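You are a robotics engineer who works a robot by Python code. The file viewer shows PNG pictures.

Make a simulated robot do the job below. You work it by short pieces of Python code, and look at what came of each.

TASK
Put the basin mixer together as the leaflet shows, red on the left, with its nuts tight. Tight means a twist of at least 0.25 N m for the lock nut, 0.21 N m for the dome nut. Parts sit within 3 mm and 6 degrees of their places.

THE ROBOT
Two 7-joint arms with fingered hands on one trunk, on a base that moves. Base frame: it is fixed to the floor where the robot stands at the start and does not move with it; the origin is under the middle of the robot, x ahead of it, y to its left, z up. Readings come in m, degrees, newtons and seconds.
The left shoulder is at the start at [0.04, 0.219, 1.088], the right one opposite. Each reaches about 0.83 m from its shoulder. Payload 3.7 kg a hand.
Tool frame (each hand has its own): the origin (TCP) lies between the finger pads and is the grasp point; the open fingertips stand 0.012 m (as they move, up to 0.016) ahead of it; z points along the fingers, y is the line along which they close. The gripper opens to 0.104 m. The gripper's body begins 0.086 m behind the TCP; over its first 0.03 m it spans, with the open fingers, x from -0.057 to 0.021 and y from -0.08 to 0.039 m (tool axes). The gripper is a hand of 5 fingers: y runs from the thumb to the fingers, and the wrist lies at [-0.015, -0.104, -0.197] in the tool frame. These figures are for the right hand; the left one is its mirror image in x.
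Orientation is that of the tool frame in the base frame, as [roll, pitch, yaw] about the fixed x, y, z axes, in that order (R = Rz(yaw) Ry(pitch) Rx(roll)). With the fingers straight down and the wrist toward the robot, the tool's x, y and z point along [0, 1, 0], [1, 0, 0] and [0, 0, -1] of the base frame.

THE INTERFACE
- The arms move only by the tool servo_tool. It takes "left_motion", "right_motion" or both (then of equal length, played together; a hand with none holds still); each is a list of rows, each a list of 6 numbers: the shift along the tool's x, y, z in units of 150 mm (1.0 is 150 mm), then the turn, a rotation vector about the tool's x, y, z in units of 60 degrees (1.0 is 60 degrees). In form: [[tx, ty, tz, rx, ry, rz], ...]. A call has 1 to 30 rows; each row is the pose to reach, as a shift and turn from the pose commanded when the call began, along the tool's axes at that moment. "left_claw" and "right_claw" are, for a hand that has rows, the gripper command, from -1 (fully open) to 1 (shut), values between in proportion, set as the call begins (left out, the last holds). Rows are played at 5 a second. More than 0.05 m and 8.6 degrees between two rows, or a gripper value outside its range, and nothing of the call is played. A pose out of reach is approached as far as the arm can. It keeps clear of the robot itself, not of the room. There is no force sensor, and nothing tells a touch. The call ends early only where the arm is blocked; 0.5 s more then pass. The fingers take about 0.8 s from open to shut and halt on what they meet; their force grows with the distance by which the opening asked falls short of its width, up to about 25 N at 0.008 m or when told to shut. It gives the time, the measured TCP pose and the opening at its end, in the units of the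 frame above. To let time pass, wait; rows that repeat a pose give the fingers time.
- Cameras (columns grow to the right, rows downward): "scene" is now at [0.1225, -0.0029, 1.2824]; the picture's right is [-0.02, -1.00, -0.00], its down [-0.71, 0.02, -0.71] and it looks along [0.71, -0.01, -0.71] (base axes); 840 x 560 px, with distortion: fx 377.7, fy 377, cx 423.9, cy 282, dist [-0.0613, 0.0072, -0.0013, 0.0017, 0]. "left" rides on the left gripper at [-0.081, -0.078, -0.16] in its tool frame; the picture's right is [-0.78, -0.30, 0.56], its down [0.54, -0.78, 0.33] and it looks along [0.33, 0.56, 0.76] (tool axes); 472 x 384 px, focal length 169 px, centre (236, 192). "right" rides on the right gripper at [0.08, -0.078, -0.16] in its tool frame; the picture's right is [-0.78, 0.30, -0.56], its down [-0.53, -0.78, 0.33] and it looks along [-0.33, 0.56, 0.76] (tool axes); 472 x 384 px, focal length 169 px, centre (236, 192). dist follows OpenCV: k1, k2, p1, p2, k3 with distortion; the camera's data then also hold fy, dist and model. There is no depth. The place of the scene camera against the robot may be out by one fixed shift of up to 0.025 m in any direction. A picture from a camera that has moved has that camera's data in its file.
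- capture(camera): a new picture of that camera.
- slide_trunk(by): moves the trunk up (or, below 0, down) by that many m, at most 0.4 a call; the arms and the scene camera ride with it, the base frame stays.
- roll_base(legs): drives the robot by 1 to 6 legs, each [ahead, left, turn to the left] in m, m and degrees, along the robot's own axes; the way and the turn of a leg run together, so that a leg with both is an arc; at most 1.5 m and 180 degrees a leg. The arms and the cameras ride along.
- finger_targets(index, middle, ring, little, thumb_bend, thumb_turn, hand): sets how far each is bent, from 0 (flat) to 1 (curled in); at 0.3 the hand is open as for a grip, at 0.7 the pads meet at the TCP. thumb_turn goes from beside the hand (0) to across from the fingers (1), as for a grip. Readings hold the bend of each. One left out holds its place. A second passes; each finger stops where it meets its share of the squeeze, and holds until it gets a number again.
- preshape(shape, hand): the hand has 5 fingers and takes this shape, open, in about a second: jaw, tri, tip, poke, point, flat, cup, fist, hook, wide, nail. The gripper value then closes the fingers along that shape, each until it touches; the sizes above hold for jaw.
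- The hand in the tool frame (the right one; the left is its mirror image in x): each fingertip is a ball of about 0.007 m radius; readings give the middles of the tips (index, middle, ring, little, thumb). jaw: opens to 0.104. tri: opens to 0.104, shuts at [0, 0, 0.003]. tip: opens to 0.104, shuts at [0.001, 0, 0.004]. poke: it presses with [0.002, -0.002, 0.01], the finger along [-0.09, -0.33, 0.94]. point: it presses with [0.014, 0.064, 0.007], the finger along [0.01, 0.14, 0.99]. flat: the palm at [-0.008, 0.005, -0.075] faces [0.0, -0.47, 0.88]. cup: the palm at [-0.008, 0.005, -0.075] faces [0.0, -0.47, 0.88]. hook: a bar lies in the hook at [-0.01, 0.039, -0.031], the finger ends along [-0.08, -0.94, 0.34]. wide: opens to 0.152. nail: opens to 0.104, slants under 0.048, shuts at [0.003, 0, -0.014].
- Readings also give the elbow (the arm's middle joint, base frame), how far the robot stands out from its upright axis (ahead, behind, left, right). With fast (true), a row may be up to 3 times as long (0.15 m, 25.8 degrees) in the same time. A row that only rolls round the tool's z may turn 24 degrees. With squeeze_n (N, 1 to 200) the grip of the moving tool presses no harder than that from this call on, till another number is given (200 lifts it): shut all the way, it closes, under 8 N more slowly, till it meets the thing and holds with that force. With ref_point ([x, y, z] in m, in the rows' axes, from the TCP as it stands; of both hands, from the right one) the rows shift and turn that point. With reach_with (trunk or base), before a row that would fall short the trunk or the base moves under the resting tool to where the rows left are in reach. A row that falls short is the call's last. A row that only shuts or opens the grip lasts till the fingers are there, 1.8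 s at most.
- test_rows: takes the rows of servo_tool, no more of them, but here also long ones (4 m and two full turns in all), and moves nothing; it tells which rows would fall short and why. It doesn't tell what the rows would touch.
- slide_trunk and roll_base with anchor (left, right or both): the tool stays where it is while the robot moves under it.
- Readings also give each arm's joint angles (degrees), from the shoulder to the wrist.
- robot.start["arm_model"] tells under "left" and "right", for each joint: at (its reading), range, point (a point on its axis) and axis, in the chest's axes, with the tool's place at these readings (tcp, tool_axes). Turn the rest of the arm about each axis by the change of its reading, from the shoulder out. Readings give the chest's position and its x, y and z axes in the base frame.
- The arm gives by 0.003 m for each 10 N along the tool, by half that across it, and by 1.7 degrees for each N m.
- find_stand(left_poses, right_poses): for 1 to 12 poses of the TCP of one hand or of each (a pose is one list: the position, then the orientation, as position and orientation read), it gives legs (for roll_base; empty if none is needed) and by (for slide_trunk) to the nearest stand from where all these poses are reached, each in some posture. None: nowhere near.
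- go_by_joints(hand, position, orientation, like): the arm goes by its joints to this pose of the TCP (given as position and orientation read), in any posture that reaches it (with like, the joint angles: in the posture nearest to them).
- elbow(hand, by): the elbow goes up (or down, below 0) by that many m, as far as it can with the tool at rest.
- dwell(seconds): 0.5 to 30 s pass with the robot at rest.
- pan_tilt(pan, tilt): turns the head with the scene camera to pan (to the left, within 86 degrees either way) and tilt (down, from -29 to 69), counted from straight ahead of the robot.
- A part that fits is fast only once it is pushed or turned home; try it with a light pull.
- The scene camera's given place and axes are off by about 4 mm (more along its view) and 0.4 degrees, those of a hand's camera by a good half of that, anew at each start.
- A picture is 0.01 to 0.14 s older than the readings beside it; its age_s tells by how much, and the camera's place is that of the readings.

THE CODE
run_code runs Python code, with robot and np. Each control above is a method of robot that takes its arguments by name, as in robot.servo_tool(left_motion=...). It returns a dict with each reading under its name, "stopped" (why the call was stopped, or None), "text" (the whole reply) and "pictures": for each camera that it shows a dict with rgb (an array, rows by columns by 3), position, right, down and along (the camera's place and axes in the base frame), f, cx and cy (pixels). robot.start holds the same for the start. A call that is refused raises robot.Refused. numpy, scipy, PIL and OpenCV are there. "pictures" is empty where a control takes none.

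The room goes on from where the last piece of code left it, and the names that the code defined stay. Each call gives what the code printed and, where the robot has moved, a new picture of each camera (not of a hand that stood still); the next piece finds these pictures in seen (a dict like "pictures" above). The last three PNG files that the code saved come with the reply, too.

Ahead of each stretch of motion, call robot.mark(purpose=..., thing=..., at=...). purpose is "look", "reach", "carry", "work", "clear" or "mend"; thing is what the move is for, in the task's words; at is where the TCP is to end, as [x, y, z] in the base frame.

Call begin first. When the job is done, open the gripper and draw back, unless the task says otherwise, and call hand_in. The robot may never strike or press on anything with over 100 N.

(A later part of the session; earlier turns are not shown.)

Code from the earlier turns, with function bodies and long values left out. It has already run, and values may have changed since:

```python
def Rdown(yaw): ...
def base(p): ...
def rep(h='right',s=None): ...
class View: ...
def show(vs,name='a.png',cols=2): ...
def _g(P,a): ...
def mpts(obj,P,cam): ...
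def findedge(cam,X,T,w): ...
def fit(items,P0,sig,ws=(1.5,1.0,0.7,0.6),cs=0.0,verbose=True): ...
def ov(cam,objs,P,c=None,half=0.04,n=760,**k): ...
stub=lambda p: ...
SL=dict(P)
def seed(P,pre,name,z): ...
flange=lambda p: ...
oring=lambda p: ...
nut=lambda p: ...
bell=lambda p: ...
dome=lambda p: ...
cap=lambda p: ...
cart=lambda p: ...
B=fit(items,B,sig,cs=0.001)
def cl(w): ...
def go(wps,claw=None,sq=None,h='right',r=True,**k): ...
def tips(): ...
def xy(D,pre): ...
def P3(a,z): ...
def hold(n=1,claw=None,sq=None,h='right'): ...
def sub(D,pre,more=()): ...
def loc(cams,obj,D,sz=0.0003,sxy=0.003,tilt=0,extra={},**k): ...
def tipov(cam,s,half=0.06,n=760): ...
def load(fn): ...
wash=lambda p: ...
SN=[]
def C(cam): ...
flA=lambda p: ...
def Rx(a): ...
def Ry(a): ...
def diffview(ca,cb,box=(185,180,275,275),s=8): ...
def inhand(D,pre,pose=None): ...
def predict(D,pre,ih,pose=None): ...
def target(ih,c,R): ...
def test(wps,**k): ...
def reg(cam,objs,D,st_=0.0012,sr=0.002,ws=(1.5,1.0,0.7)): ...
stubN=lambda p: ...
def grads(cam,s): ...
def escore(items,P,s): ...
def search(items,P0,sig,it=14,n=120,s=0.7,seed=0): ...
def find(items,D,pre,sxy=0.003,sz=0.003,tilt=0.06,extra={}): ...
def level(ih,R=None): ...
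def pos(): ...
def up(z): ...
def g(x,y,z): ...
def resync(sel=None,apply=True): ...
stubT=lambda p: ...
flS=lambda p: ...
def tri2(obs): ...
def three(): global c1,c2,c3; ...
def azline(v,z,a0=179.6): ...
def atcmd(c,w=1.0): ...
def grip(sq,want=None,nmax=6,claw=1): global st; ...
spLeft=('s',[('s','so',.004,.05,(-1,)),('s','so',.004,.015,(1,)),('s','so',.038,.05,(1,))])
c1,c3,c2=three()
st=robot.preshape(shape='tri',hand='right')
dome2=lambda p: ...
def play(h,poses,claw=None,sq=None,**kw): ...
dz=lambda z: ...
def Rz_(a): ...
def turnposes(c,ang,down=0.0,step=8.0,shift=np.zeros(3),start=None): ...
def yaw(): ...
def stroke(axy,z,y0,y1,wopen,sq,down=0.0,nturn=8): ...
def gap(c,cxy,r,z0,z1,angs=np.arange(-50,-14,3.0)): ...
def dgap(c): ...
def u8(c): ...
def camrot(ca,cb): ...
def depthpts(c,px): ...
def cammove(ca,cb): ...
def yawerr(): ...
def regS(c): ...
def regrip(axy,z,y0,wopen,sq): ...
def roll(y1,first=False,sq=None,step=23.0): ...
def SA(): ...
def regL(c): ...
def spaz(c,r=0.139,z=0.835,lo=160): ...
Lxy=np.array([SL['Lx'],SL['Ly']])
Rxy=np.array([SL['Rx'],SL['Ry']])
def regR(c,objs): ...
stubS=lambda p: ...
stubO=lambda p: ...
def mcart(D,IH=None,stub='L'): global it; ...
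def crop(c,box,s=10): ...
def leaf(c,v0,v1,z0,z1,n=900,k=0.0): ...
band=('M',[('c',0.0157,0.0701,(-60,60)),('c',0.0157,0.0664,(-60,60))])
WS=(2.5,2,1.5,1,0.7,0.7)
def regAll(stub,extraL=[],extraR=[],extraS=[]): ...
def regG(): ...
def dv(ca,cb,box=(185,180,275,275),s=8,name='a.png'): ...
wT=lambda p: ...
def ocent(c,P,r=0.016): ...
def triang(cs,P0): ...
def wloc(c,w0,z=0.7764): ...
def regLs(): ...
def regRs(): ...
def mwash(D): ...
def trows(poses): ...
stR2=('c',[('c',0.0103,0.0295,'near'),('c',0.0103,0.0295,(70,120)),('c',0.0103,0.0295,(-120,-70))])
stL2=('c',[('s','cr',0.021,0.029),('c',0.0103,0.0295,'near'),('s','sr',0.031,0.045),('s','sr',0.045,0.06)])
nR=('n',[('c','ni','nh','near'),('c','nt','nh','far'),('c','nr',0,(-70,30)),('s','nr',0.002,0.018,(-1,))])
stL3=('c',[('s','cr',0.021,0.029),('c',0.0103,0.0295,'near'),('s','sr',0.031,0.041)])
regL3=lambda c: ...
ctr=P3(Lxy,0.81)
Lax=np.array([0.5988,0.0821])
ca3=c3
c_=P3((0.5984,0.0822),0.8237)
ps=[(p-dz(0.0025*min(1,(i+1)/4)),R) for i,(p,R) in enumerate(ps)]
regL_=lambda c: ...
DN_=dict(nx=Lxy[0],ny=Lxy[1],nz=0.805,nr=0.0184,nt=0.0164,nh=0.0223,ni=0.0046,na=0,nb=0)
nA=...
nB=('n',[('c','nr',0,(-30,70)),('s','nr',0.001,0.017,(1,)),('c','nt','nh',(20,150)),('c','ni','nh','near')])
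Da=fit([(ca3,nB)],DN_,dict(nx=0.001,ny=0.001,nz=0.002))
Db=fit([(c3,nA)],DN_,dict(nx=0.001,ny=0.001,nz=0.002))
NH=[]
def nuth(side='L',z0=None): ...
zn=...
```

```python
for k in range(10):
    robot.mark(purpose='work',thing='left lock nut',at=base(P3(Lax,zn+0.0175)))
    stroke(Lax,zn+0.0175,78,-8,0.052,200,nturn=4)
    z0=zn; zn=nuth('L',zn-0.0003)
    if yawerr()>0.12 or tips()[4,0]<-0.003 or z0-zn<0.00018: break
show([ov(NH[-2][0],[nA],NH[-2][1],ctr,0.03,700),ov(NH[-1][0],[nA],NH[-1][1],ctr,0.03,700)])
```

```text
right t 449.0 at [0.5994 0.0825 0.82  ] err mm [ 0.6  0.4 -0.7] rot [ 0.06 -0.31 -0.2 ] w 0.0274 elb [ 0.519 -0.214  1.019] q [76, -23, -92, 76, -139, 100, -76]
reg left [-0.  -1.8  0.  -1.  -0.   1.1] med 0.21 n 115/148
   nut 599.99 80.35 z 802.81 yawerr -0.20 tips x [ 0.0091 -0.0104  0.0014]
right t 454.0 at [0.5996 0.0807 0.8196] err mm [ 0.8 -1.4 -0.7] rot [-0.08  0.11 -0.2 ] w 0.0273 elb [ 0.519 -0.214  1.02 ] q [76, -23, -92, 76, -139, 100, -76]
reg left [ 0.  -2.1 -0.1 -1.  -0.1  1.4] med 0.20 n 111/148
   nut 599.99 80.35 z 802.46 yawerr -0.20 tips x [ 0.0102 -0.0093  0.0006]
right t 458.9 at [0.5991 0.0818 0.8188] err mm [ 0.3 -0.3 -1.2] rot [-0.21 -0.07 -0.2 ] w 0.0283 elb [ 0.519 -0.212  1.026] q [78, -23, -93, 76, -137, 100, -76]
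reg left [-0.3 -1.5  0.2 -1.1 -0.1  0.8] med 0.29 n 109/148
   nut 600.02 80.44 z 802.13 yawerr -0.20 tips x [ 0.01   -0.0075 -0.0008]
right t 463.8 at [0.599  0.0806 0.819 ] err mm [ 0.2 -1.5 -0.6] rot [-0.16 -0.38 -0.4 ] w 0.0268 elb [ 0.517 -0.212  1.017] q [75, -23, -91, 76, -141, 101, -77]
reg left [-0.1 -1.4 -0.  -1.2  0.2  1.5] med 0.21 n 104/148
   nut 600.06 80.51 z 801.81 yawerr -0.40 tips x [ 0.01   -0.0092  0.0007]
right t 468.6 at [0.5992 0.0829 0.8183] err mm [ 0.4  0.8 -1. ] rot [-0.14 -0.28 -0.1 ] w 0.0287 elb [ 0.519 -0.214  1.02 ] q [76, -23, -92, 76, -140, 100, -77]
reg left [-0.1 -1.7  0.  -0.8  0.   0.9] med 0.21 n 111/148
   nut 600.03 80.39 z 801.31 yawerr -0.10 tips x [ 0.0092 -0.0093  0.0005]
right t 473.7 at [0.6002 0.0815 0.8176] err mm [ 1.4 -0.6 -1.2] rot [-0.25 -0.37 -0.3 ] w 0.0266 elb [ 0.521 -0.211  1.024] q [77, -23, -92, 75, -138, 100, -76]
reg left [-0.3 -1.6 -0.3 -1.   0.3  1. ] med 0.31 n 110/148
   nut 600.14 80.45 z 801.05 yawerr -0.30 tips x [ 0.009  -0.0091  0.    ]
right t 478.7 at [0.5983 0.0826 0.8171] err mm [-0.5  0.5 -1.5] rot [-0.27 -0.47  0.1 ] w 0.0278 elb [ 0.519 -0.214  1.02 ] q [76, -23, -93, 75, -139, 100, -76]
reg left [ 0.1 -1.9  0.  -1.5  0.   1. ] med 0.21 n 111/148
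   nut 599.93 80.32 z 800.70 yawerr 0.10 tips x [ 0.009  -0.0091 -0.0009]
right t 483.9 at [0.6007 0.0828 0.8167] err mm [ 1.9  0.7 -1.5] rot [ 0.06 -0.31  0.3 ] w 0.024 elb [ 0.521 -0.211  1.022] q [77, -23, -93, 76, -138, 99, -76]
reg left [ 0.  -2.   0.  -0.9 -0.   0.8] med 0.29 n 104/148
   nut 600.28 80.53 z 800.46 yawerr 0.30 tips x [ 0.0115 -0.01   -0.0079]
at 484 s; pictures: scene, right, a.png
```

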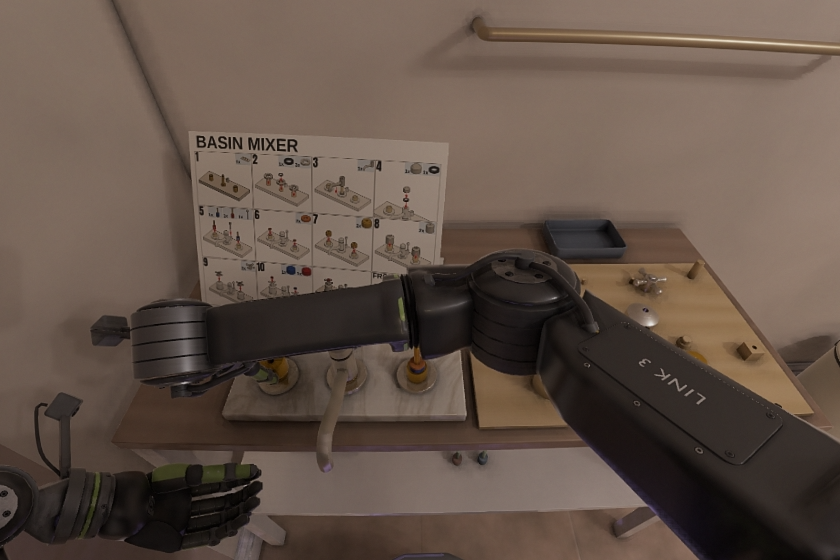

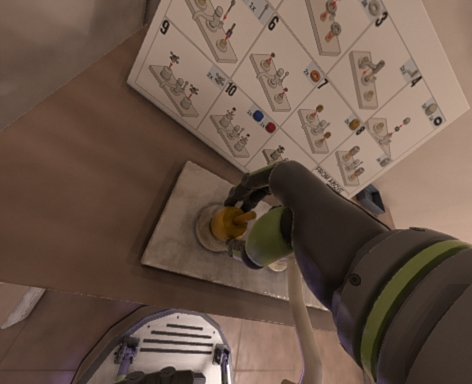

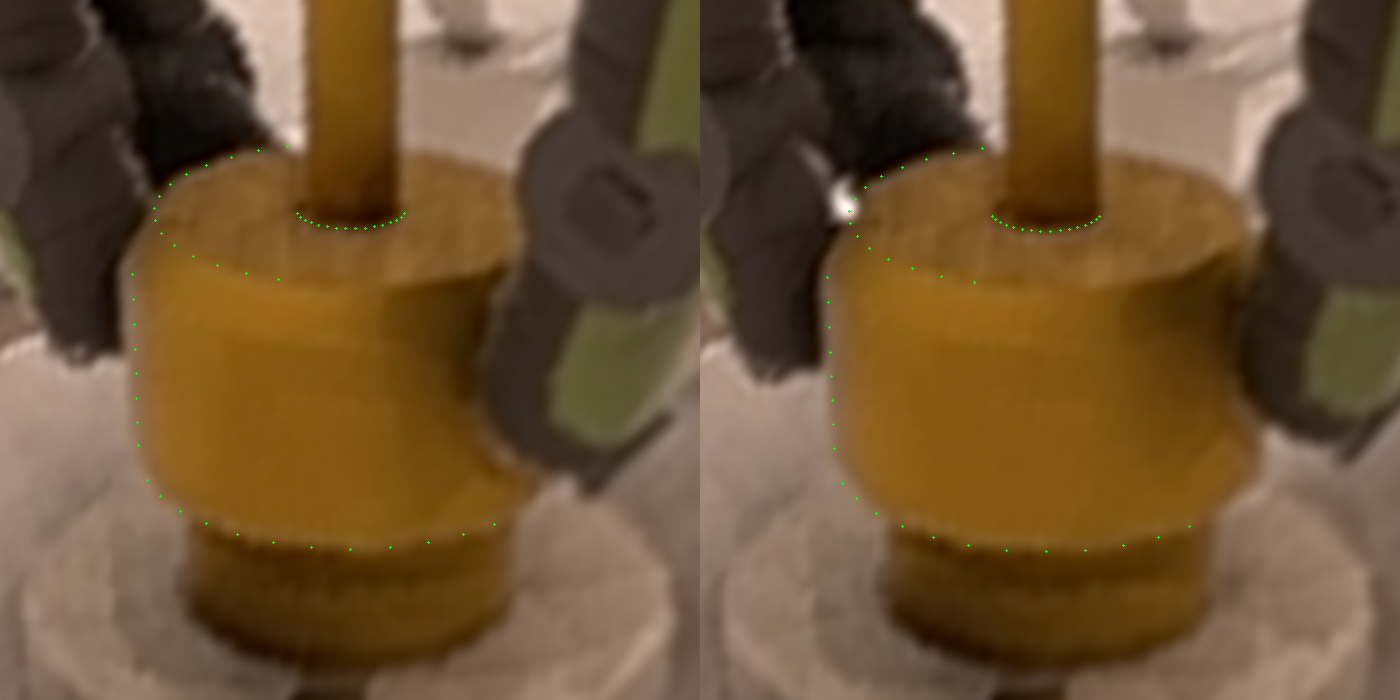

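```python
cg=atcmd(C('right')); ye0=yawerr(); print(tips()[[0,1,4]])
robot.mark(purpose='work',thing='left lock nut',at=base(pos()))
hold(2,claw=cl(0.052))
co=atcmd(C('right')); print(ye0,yawerr())
cammove(cg,co)
zn2=nuth('L',zn)
```

```text
[[ 0.0115  0.0199  0.0044]
 [-0.01    0.0198  0.003 ]
 [-0.0079 -0.0221  0.0015]]
right t 485.6 at [0.6004 0.0828 0.8186] err mm [1.6 0.7 0.4] rot [-0.03 -0.2   0.1 ] w 0.0531 elb [ 0.517 -0.213  1.021] q [77, -23, -93, 75, -138, 100, -76]
0.2997374390682595 0.0999998984608193
TCP shift mm [ 0.08 -0.04  0.47] turn deg (table axes) [-0.1    0.15  -0.306] sd [0.02  0.026 0.016 0.004 0.004 0.008] med 0.054
reg left [-0.2 -1.9  0.1 -2.1  0.4  2.2] med 0.31 n 112/148
   nut 600.22 80.43 z 800.49 yawerr 0.10 tips x [ 0.0095 -0.0086  0.0004]
at 486 s; pictures: scene, right
```

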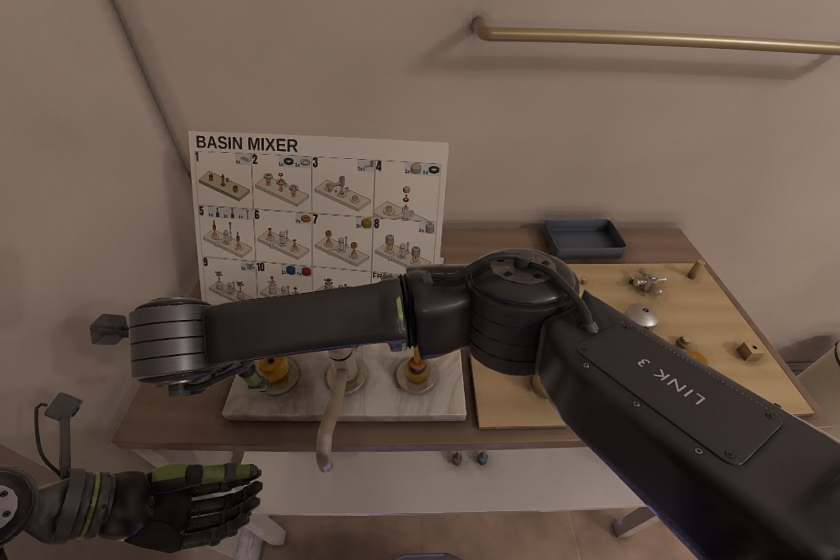

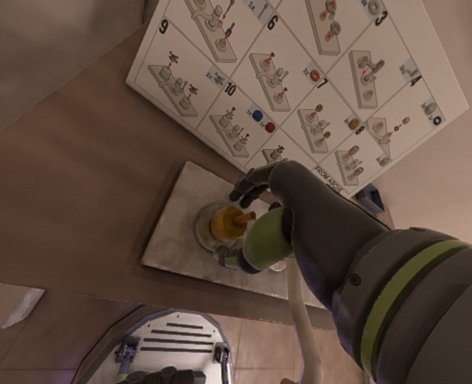

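```python
robot.mark(purpose='work',thing='left lock nut',at=base(P3(Lax,0.8175)))
regrip(Lax,0.8175,38,0.052,200)
roll(-8,first=True,sq=200,step=8)
print(tips()[[0,1,4]],yawerr())
zn=nuth('L',zn)
cg=atcmd(C('right'))
show([ov(NH[-2][0],[nA],NH[-2][1],ctr,0.03,700),ov(NH[-1][0],[nA],NH[-1][1],ctr,0.03,700)])
cammove(cg,co)
```

```text
right t 489.8 at [0.5996 0.0785 0.8155] err mm [ 0.8 -3.6 -2. ] rot [-0.32 -0.16  0.4 ] w 0.0252 elb [ 0.521 -0.216  1.027] q [77, -23, -93, 76, -138, 99, -76]
[[ 0.0101  0.0217  0.0037]
 [-0.0097  0.0187  0.0032]
 [-0.0031 -0.0227  0.0033]] 0.40052227876746826
reg left [-0.5 -2.4  0.9 -1.  -0.1  0.3] med 0.25 n 104/148
   nut 599.97 80.42 z 800.41 yawerr 0.40 tips x [ 0.0101 -0.0097 -0.0031]
TCP shift mm [0.33 3.19 0.6 ] turn deg (table axes) [ 0.202 -0.091 -0.463] sd [0.025 0.031 0.02  0.005 0.005 0.01 ] med 0.062
at 490 s; pictures: scene, right, a.png
```

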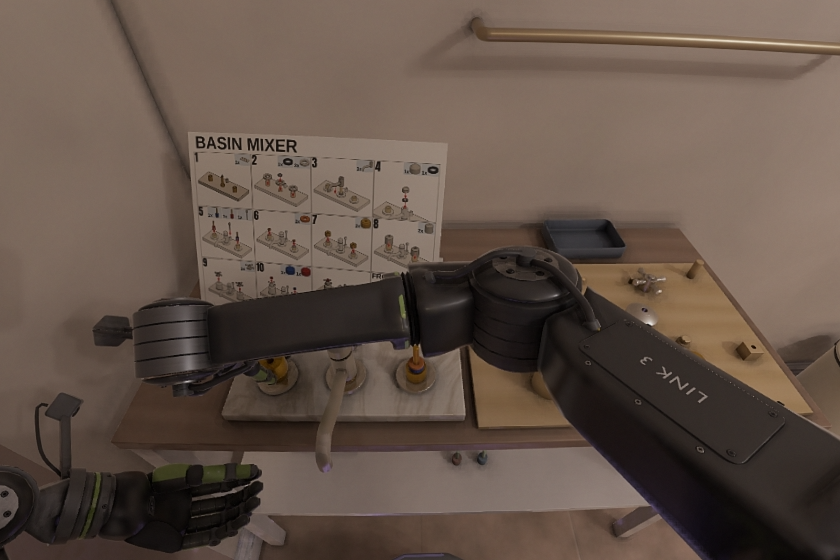

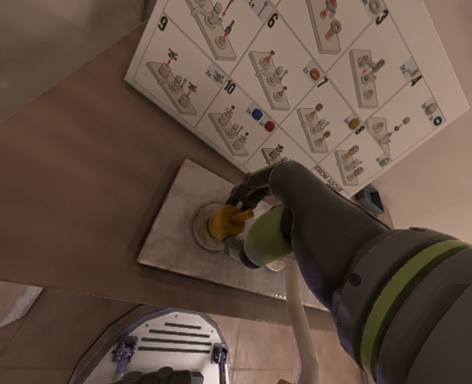

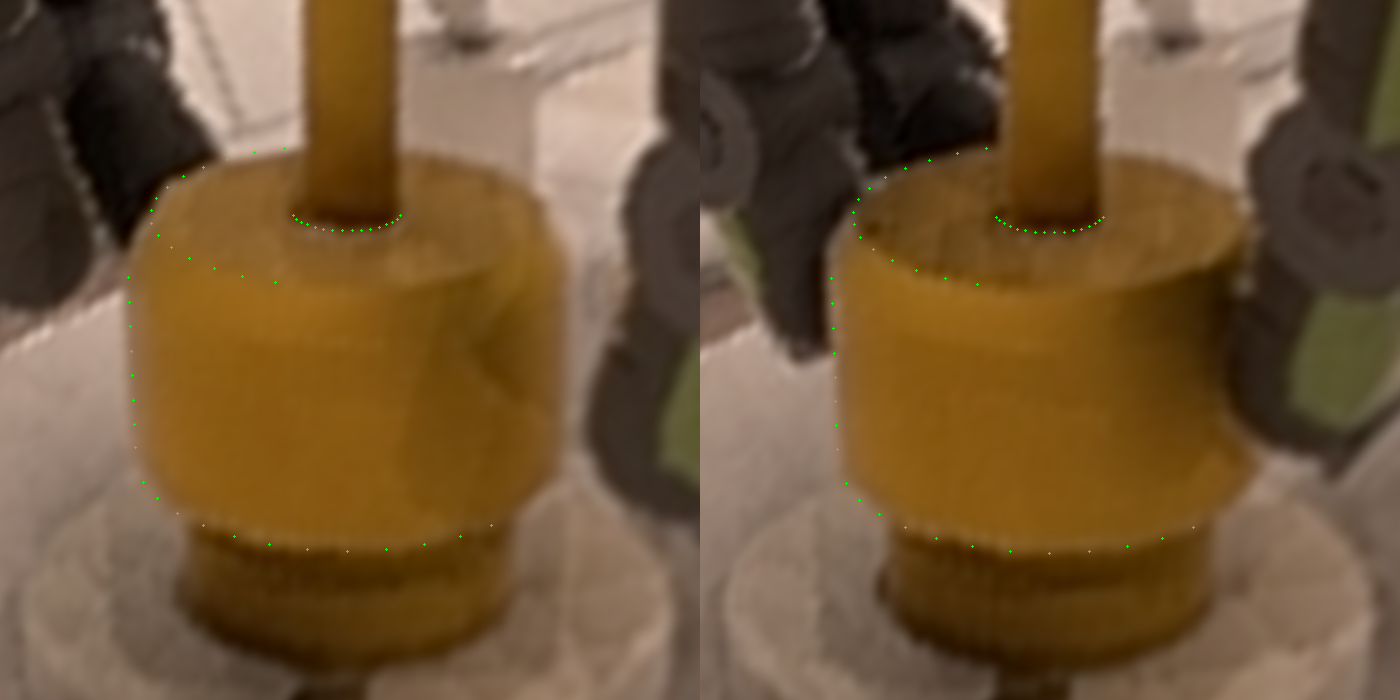

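```python
qg=np.array(st['right_joint angles']); print(st['text'])
hold(2,claw=cl(0.052))
co2=atcmd(C('right')); qo=np.array(st['right_joint angles']); print(yawerr(), qg, qo, (qg-qo).round(2))
cammove(cg,co2); cammove(co,co2)
zn2=nuth('L',zn)
print(robot.start['arm_model']['right'])
```

```text
time_s: 489.8
left_position: [0.4168, 0.196, 0.8005]
left_orientation: [-97.3, 1.6, -146.9]
left_grip_width: 0.0111
left_shape: jaw
left_bend: [0.66, 0.66, 0.66, 0.65, 0.66, 1.0]
left_fingertips: [[-0.0059, 0.012, 0.0034], [0.0105, 0.0118, 0.0038], [0.0271, 0.0131, -0.0005], [0.0432, 0.0157, -0.0119], [0.0001, -0.0134, 0.0035]]
left_joint angles: [-31.3, 22.5, 31.8, 136.0, 80.6, -95.4, 114.1]
left_elbow: [0.0453, 0.2358, 0.8319]
right_position: [0.5568, 0.2359, 0.8155]
right_orientation: [179.8, 0.3, 97.9]
right_grip_width: 0.0252
right_shape: tri
right_bend: [0.58, 0.63, 1.0, 1.0, 0.58, 1.0]
right_fingertips: [[0.0101, 0.0217, 0.0037], [-0.0097, 0.0187, 0.0032], [-0.0245, -0.0047, -0.065], [-0.038, -0.0053, -0.0694], [-0.0031, -0.0227, 0.0033]]
right_joint angles: [77.4, -22.6, -93.2, 75.8, -137.5, 99.1, -76.1]
right_elbow: [0.5596, -0.0692, 1.0274]
right joints allow a turn about the tool's z of: [0.0, -80.0]
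trunk travel left (down, up): [-0.326, 0.146]
robot x, y, heading: [0.2267, -0.078, 15.6]
stands out: [0.455, 0.388, 0.433, 0.288]
chest position: [0.2293, -0.0763, 1.0868]
chest axes: [[0.9638, 0.2668, 0.0002], [-0.2668, 0.9638, -0.0012], [-0.0005, 0.0011, 1.0]]
head pan, tilt: [-1.2, 45.0]
right t 491.5 at [0.6003 0.0814 0.8169] err mm [ 1.5 -0.7 -0.6] rot [-0.23 -0.17  0.2 ] w 0.053 elb [ 0.518 -0.212  1.026] q [77, -23, -93, 75, -138, 99, -76]
0.20034865969433366 [  77.4  -22.6  -93.2   75.8 -137.5   99.1  -76.1] [  77.4  -22.9  -93.2   75.3 -137.5   99.1  -76. ] [ 0.   0.3  0.   0.5  0.   0.  -0.1]
TCP shift mm [ 0.28  2.43 -0.21] turn deg (table axes) [ 0.039  0.051 -0.255] sd [0.028 0.037 0.025 0.007 0.006 0.012] med 0.084
TCP shift mm [ 0.03 -0.67 -0.86] turn deg (table axes) [-0.172  0.128  0.178] sd [0.022 0.029 0.019 0.006 0.005 0.009] med 0.053
reg left [-1.3 -1.9  0.5 -1.8  0.8  0.8] med 0.30 n 116/148
   nut 600.18 80.49 z 800.46 yawerr 0.20 tips x [ 0.0082 -0.0081 -0.0005]
{'at': [74.88, 56.63, -38.42, 116.2, -111.78, 104.79, -135.71], 'range': [[-66.0, 170.0], [-23.0, 147.0], [-147.0, 147.0], [2.0, 144.0], [-164.0, 164.0], [-115.0, 115.0], [-172.0, 172.0]], 'point': [[0.0378, -0.1499, 0.0008], [0.0378, -0.2184, 0.0008], [0.0884, -0.2979, -0.0127], [0.2204, -0.4765, -0.0317], [0.2734, -0.4252, 0.0294], [0.3524, -0.2906, 0.153], [0.3857, -0.2907, 0.1092]], 'axis': [[0.0, -1.0, 0.0006], [-0.2588, -0.0006, -0.9659], [0.5313, -0.8353, -0.1418], [-0.4712, -0.4304, 0.7699], [0.3971, 0.6758, 0.6209], [-0.5565, 0.7153, -0.4227], [0.6043, -0.0007, -0.7968]], 'slides': [False, False, False, False, False, False, False], 'tcp': [0.4575, -0.2758, -0.0439], 'tool_axes': [[0.0, 1.0, -0.001], [1.0, 0.0, 0.0031], [0.0031, -0.001, -1.0]]}
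at 491 s; pictures: scene, right
```

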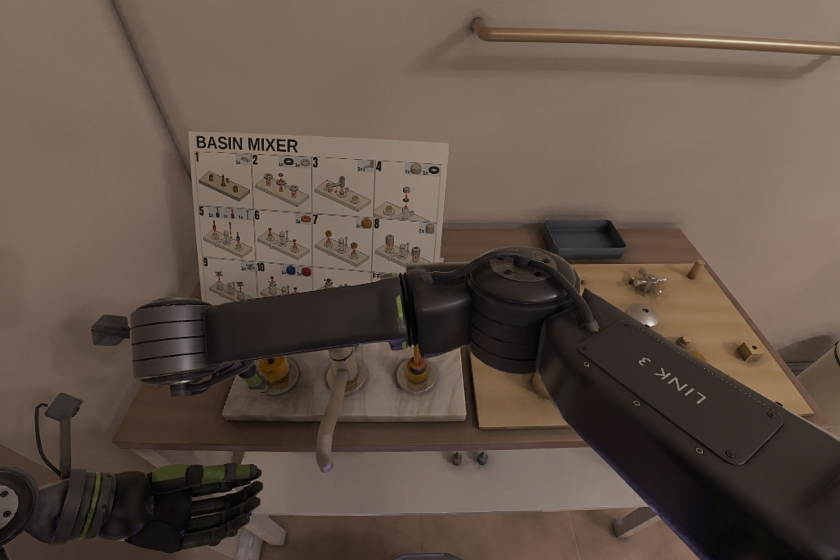

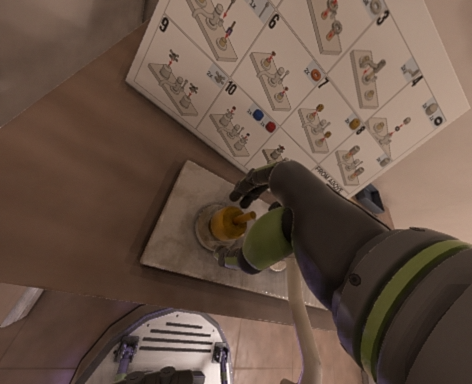

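```python
axy=Lax+0.002*Rdown(40)[:2,0]
robot.mark(purpose='work',thing='left lock nut',at=base(P3(axy,0.815)))
regrip(axy,0.815,58,0.052,200)
roll(26,first=True,sq=200,step=16)
t0=st['time_s']; S=[]
for i in range(4):
    r=robot.capture(camera='right'); S.append((r.get('time_s'),r['pictures']['right']))
print(t0,[ (s[0],s[1].get('age_s')) for s in S]); print(tips()[[0,1,4]],yawerr(),st['right_bend'])
```

```text
right t 495.6 at [0.5965 0.0857 0.8143] err mm [-1.   2.1 -0.7] rot [ 0.18 -0.36  0.8 ] w 0.0253 elb [ 0.539 -0.269  1.011] q [76, -12, -91, 88, -140, 80, -104]
495.6 [(None, 0.084), (None, 0.084), (None, 0.084), (None, 0.084)]
[[ 0.0096  0.0189  0.0039]
 [-0.009   0.024   0.0037]
 [-0.0091 -0.0215  0.0017]] 0.7999967507237765 [0.61, 0.56, 1.0, 1.0, 0.58, 1.0]
at 496 s; pictures: scene, right
```

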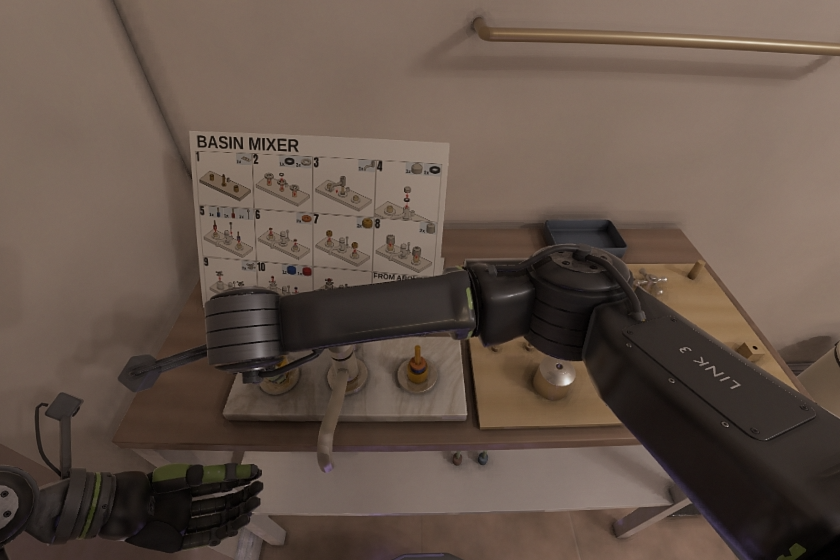

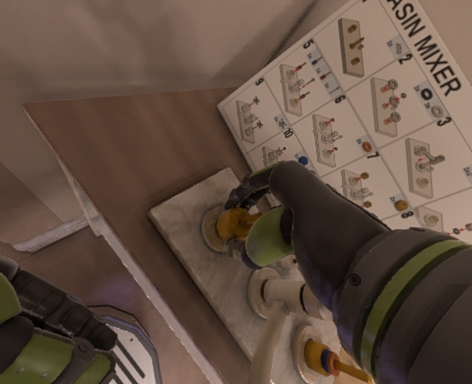

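```python
cg=atcmd(C('right'))
robot.mark(purpose='clear',thing='left lock nut',at=base(pos()))
hold(2,claw=cl(0.054))
co=atcmd(C('right')); print(yawerr())
cammove(cg,co)
zn2=nuth('L',zn)
three()
p2=P3((B['n2x'],B['n2y']),0.775)
show([View(c2,p2,0.08,700),View(c2,p2,0.08,700,top=True)])
```

```text
right t 497.2 at [0.5988 0.0829 0.8153] err mm [ 1.3 -0.7  0.3] rot [-0.27 -0.36  0.1 ] w 0.0549 elb [ 0.538 -0.269  1.011] q [76, -12, -91, 87, -140, 81, -104]
0.10069762400618051
TCP shift mm [ 1.65 -3.39 -0.13] turn deg (table axes) [-0.46  -0.002 -0.771] sd [0.037 0.06  0.032 0.007 0.008 0.018] med 0.062
reg left [-1.4 -1.9  0.5 -0.9  0.1  0.1] med 0.28 n 109/148
   nut 600.11 80.36 z 800.32 yawerr 0.10 tips x [ 0.0084 -0.0089 -0.0003]
at 497 s; pictures: scene, right, a.png
```

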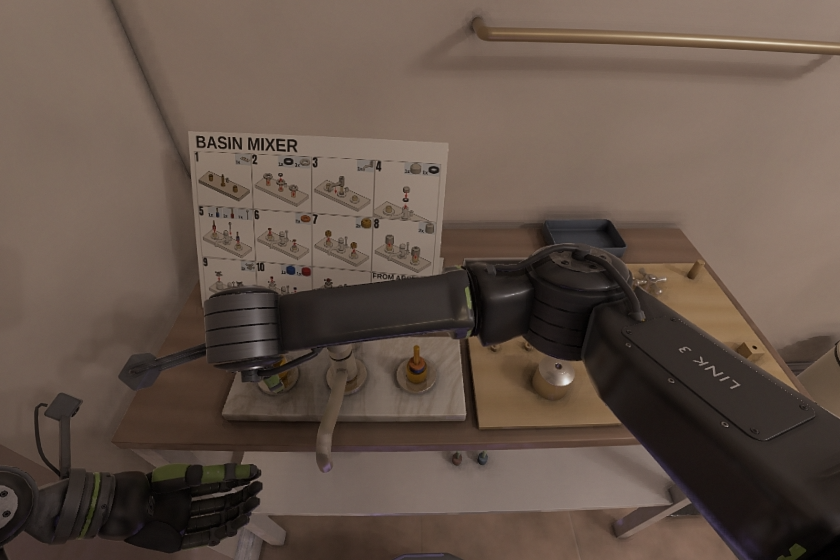

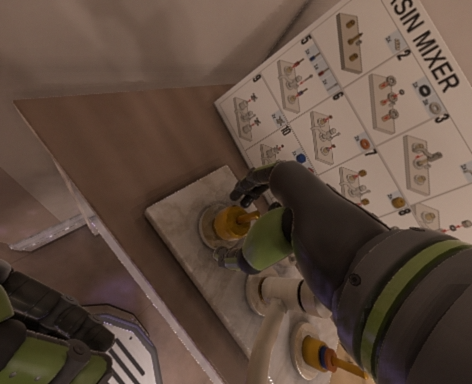

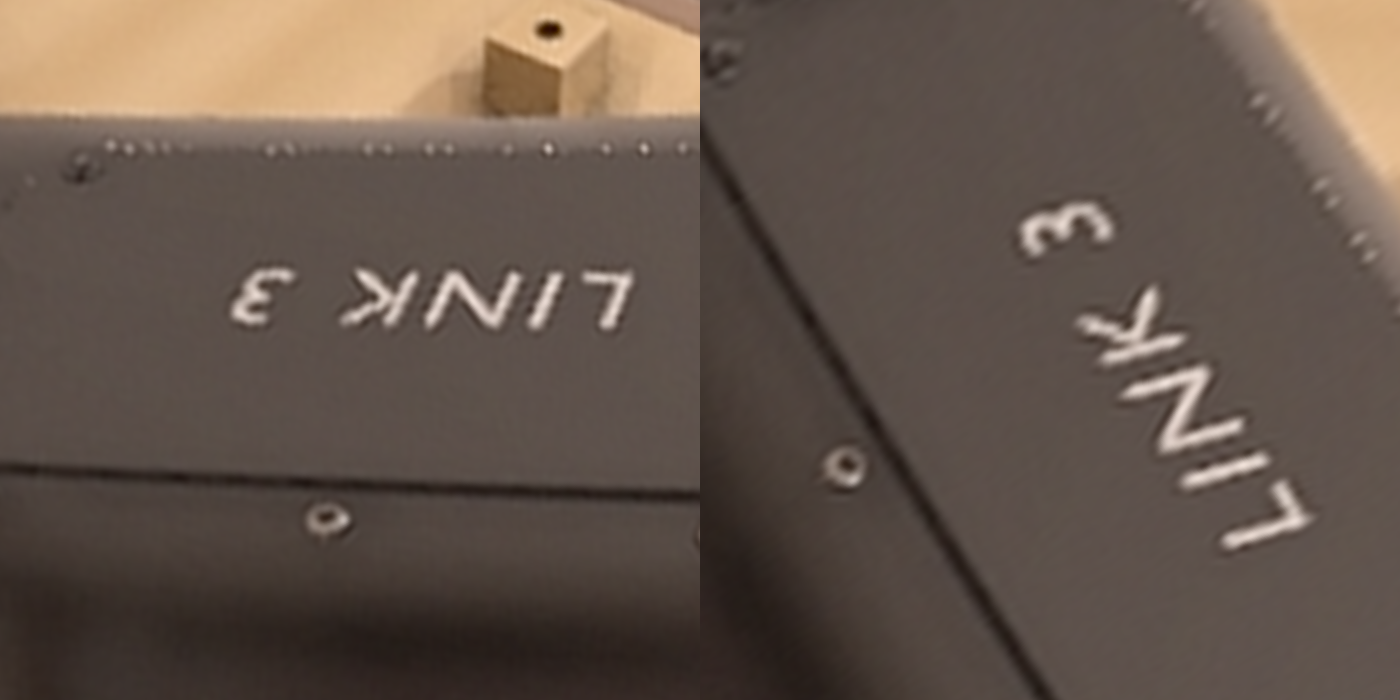

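```python
cand=[]
for i,c in enumerate(SN):
    if c.p['cam']=='right':
        d=np.linalg.norm(c.o-p2); px=c.pr(p2[None])[0]
        if 10<px[0]<460 and 10<px[1]<374: cand.append((round(d,3),i,px.round().tolist(),round(np.degrees(np.arctan2(*(c.o[:2]-p2[:2])[::-1])))))
cand.sort(); print(len(SN),cand[:14])
ids=[cand[k][1] for k in (0,2,4,6,8,10)]
show([View(SN[i],P3((0.6097,-0.551),0.7795),0.08,500,top=True) for i in ids],cols=3)
```

```text
343 [(np.float64(0.209), 28, [246.0, 320.0], 42), (np.float64(0.21), 31, [244.0, 326.0], 39), (np.float64(0.211), 42, [248.0, 334.0], 39), (np.float64(0.214), 37, [243.0, 323.0], 39), (np.float64(0.216), 36, [243.0, 323.0], 39), (np.float64(0.218), 40, [243.0, 326.0], 39), (np.float64(0.221), 43, [239.0, 330.0], 40), (np.float64(0.223), 38, [235.0, 318.0], 40), (np.float64(0.225), 39, [236.0, 319.0], 39), (np.float64(0.227), 237, [107.0, 238.0], -157), (np.float64(0.231), 32, [229.0, 320.0], 39), (np.float64(0.232), 34, [230.0, 320.0], 39), (np.float64(0.238), 26, [227.0, 311.0], 43), (np.float64(0.24), 29, [227.0, 313.0], 43)]
at 497 s; pictures: a.png
```

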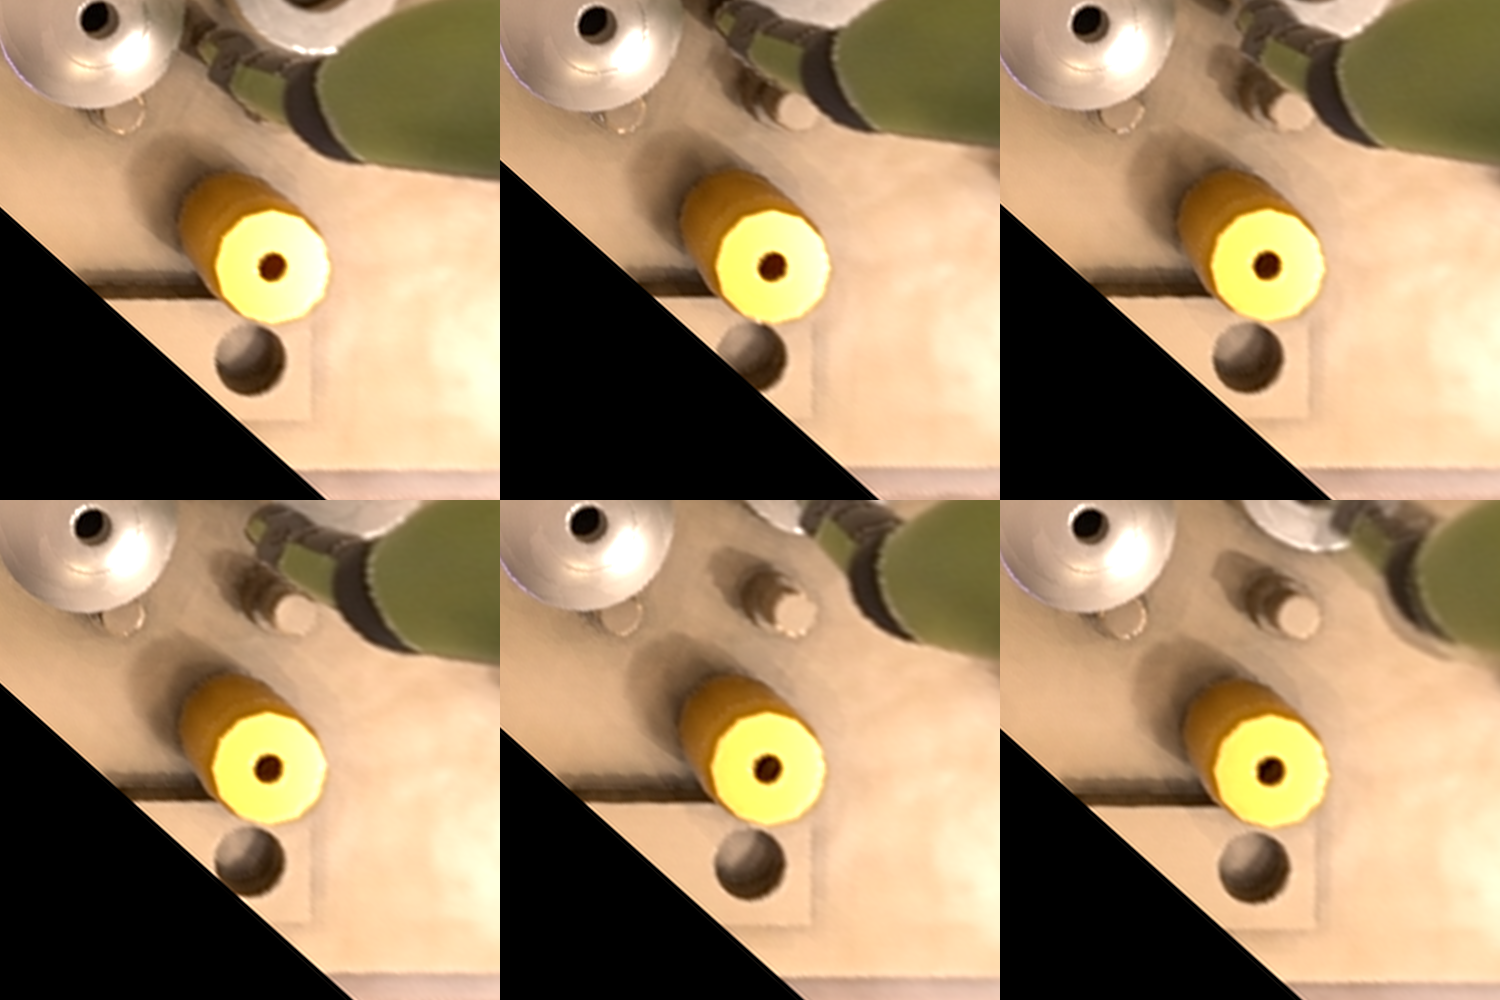

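```python
n2=np.array([0.6095,-0.552])
wps=[(P3(pos()[:2],0.875),None,0.025),(P3((0.601,0.05),0.905),Rdown(20)),(P3((0.605,-0.18),0.905),Rdown(-22),0.042),(P3((0.609,-0.52),0.87),Rdown(-84),0.042),(P3(n2,0.828),Rdown(-90),0.025)]
if test(wps):
    robot.mark(purpose='reach',thing='right lock nut',at=base(P3(n2,0.828)))
    go(wps)
    c1=atcmd(C('right'))
    nP=('n',[('c','ni','nh','all'),('c','nt','nh',(110,250)),('c','nr',0,(-70,30)),('s','nr',0.002,0.018,(-1,))])
    Dn={**DN_,'nx':n2[0],'ny':n2[1],'nz':0.7655}
    Dn=find([(c1,nP)],Dn,'n',sxy=0.003,sz=0.0005,tilt=0)
    show([ov(c1,[nP],Dn,P3(n2,0.775),0.05,700),View(c1,P3(n2,0.7795),0.06,700,top=True)])
```

```text
23 every row is in reach
right t 502.8 at [ 0.6092 -0.5527  0.8297] err mm [-0.3 -0.7  1.7] rot [-0.1 -0.4 -0.1] w 0.0547 elb [ 0.388 -0.635  1.11 ] q [103, 66, -118, 114, -117, 100, -41]
nx=609.0(0.2) ny=-550.0(0.2) nz=765.5(0.5) | med res 0.21 px
at 503 s; pictures: scene, right, a.png
```

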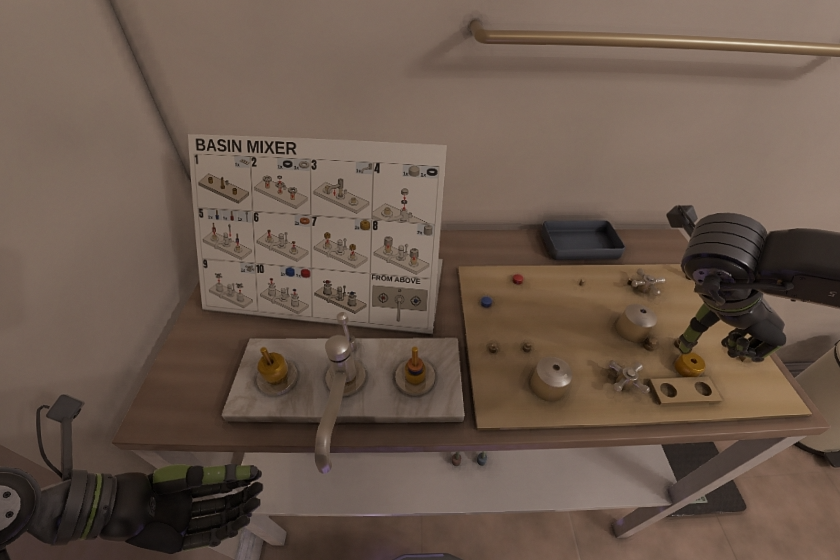

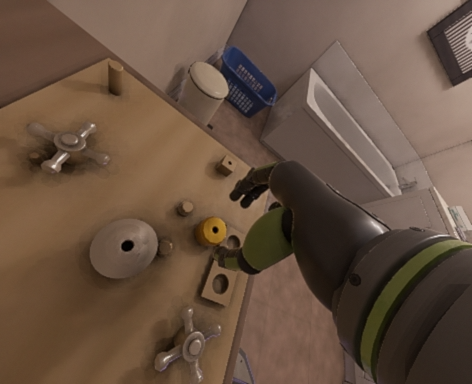

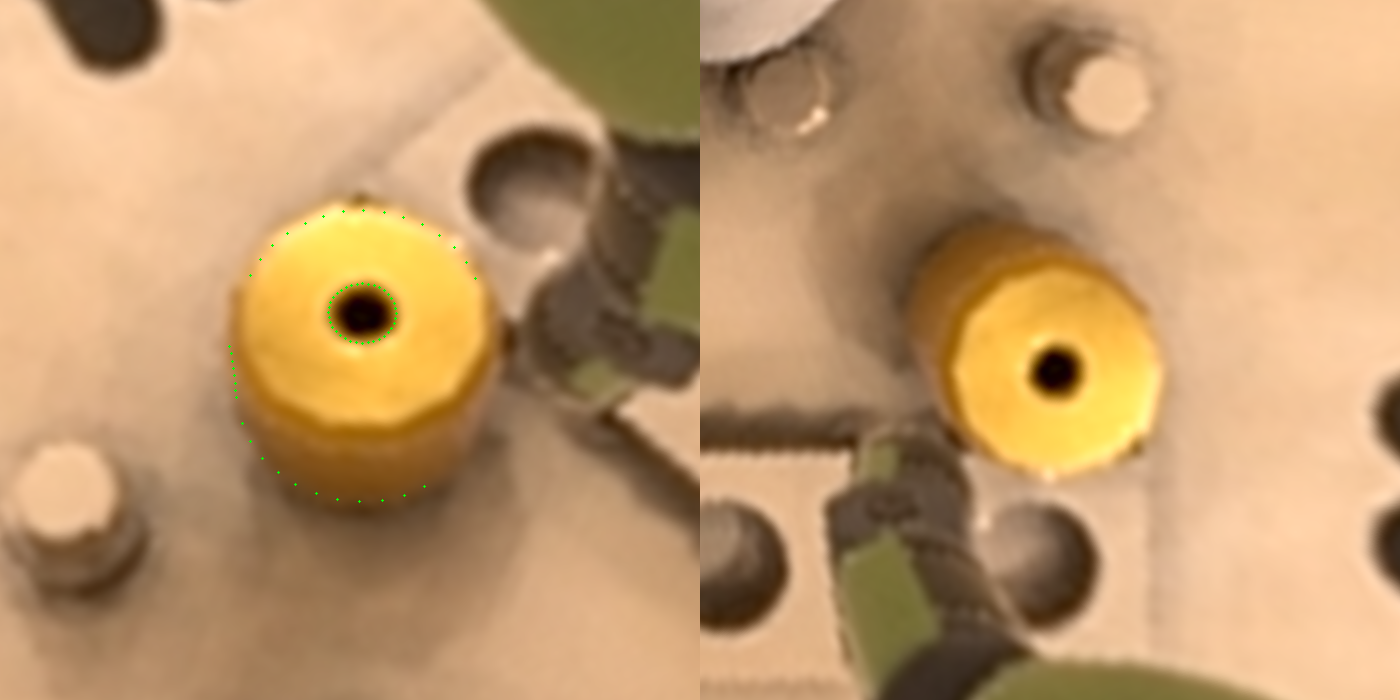

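```python
n2=np.array([Dn['nx'],Dn['ny']])
robot.mark(purpose='reach',thing='right lock nut',at=base(P3(n2,0.784)))
go([(P3(n2,0.805),None,0.02),(P3(n2,0.784),None,0.012)])
grip(12,want=0.034)
c1=atcmd(C('right')); cgrip=c1
Dn=fit([(c1,nR)],Dn,dict(nx=0.002,ny=0.002,nz=0.0005,na=0.01,nb=0.01))
print(inhand(Dn,'n'))
show([ov(c1,[nR],Dn,P3(n2,0.775),0.04,700)])
```

```text
right t 504.1 at [ 0.6082 -0.5493  0.7851] err mm [-0.8  0.7  1.1] rot [-0.1 -0.4 -0. ] w 0.0547 elb [ 0.4   -0.632  1.1  ] q [97, 64, -120, 111, -120, 96, -38]
right t 505.8 at [ 0.6084 -0.5507  0.7856] err mm [-0.7 -0.7  1.6] rot [-0.2 -0.4 -0.1] w 0.0318 elb [ 0.397 -0.631  1.1  ] q [97, 64, -120, 111, -120, 96, -38]
 w 0.0313
[[ 0.0087  0.0223  0.0036]
 [-0.0092  0.0212  0.0043]
 [ 0.0009 -0.025   0.0036]]
nx=609.7(0.3) ny=-549.8(0.3) nz=765.7(0.5) na=-6.8(8.9) nb=1.3(9.1) | med res 0.19 px
(array([ 0.0007, -0.0002,  0.0183]), array([-0.0068, -0.0013, -1.    ]))
at 506 s; pictures: scene, right, a.png
```

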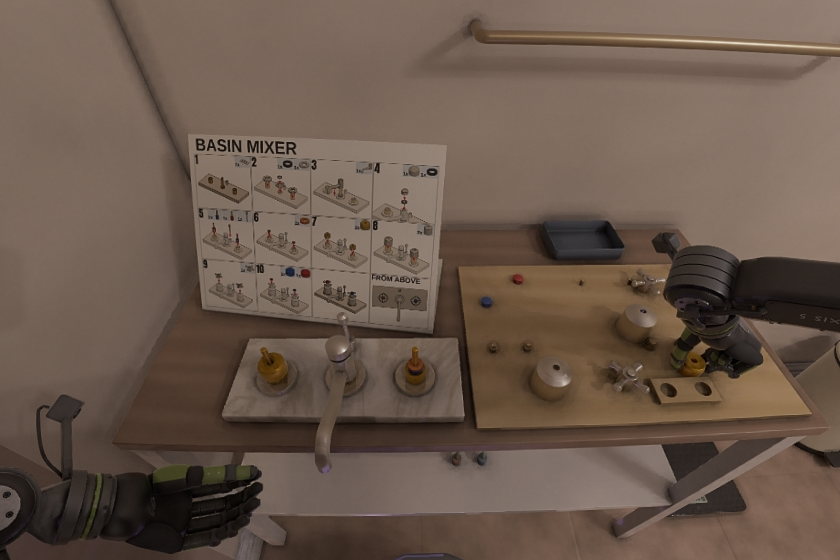

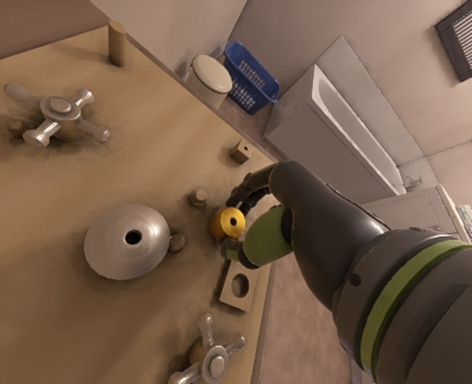

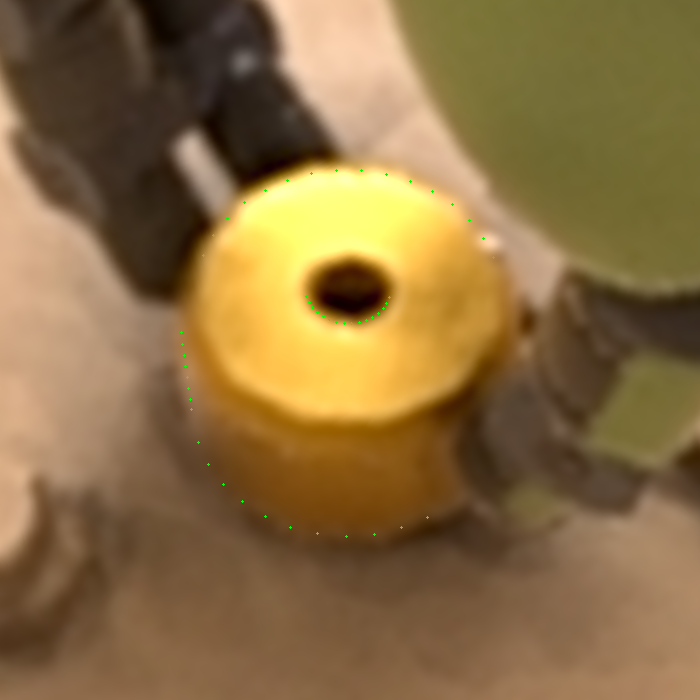

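```python
IH=(inhand(Dn,'n')[0],np.array([0,0,-1.]))
Rc=Rxy+np.array([-0.0008,0.0010])
pT,RT=target(IH,P3(Rc,0.841),Rdown(20))
wps=[(P3(n2,0.80),None,0.01),(P3(n2+[0,0.01],0.85),Rdown(-86),0.03),(P3((0.603,-0.30),0.89),Rdown(-25),0.035),(P3(pT[:2],0.888),RT,0.03),(P3(pT[:2],0.875),RT,0.01),(pT,RT,0.01)]
if test(wps):
    robot.mark(purpose='carry',thing='right lock nut',at=base(pT))
    go(wps)
    three(); regRs()
    dv(cgrip,c1,name='b.png')
    cR=P3(Rxy,0.835)
    show([View(c3,cR,0.04,500),View(c1,cR,0.04,500),View(c2,cR,0.04,500)],cols=3,name='a.png')
    print(stR2,stL2,stL3)
```

```text
24 every row is in reach
right t 512.0 at [ 0.5984 -0.1215  0.8591] err mm [ 0.2  0.5 -0.2] rot [-0.44  0.05 -0.1 ] w 0.0316 elb [ 0.542 -0.449  1.152] q [103, 20, -109, 124, -127, 70, -86]
reg right [-1.   0.4 -1.8 -1.6  0.6  0.2] med 0.35 n 190/223
reg scene [-1.1 -0.5  0.6 -0.7  0.9  0.7] med 0.27 n 130/155
reg left [-1.  -2.7  0.1 -1.2  0.4  0.5] med 0.21 n 201/232
('c', [('c', 0.0103, 0.0295, 'near'), ('c', 0.0103, 0.0295, (70, 120)), ('c', 0.0103, 0.0295, (-120, -70))]) ('c', [('s', 'cr', 0.021, 0.029), ('c', 0.0103, 0.0295, 'near'), ('s', 'sr', 0.031, 0.045), ('s', 'sr', 0.045, 0.06)]) ('c', [('s', 'cr', 0.021, 0.029), ('c', 0.0103, 0.0295, 'near'), ('s', 'sr', 0.031, 0.041)])
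at 512 s; pictures: scene, right, b.png, a.png
```

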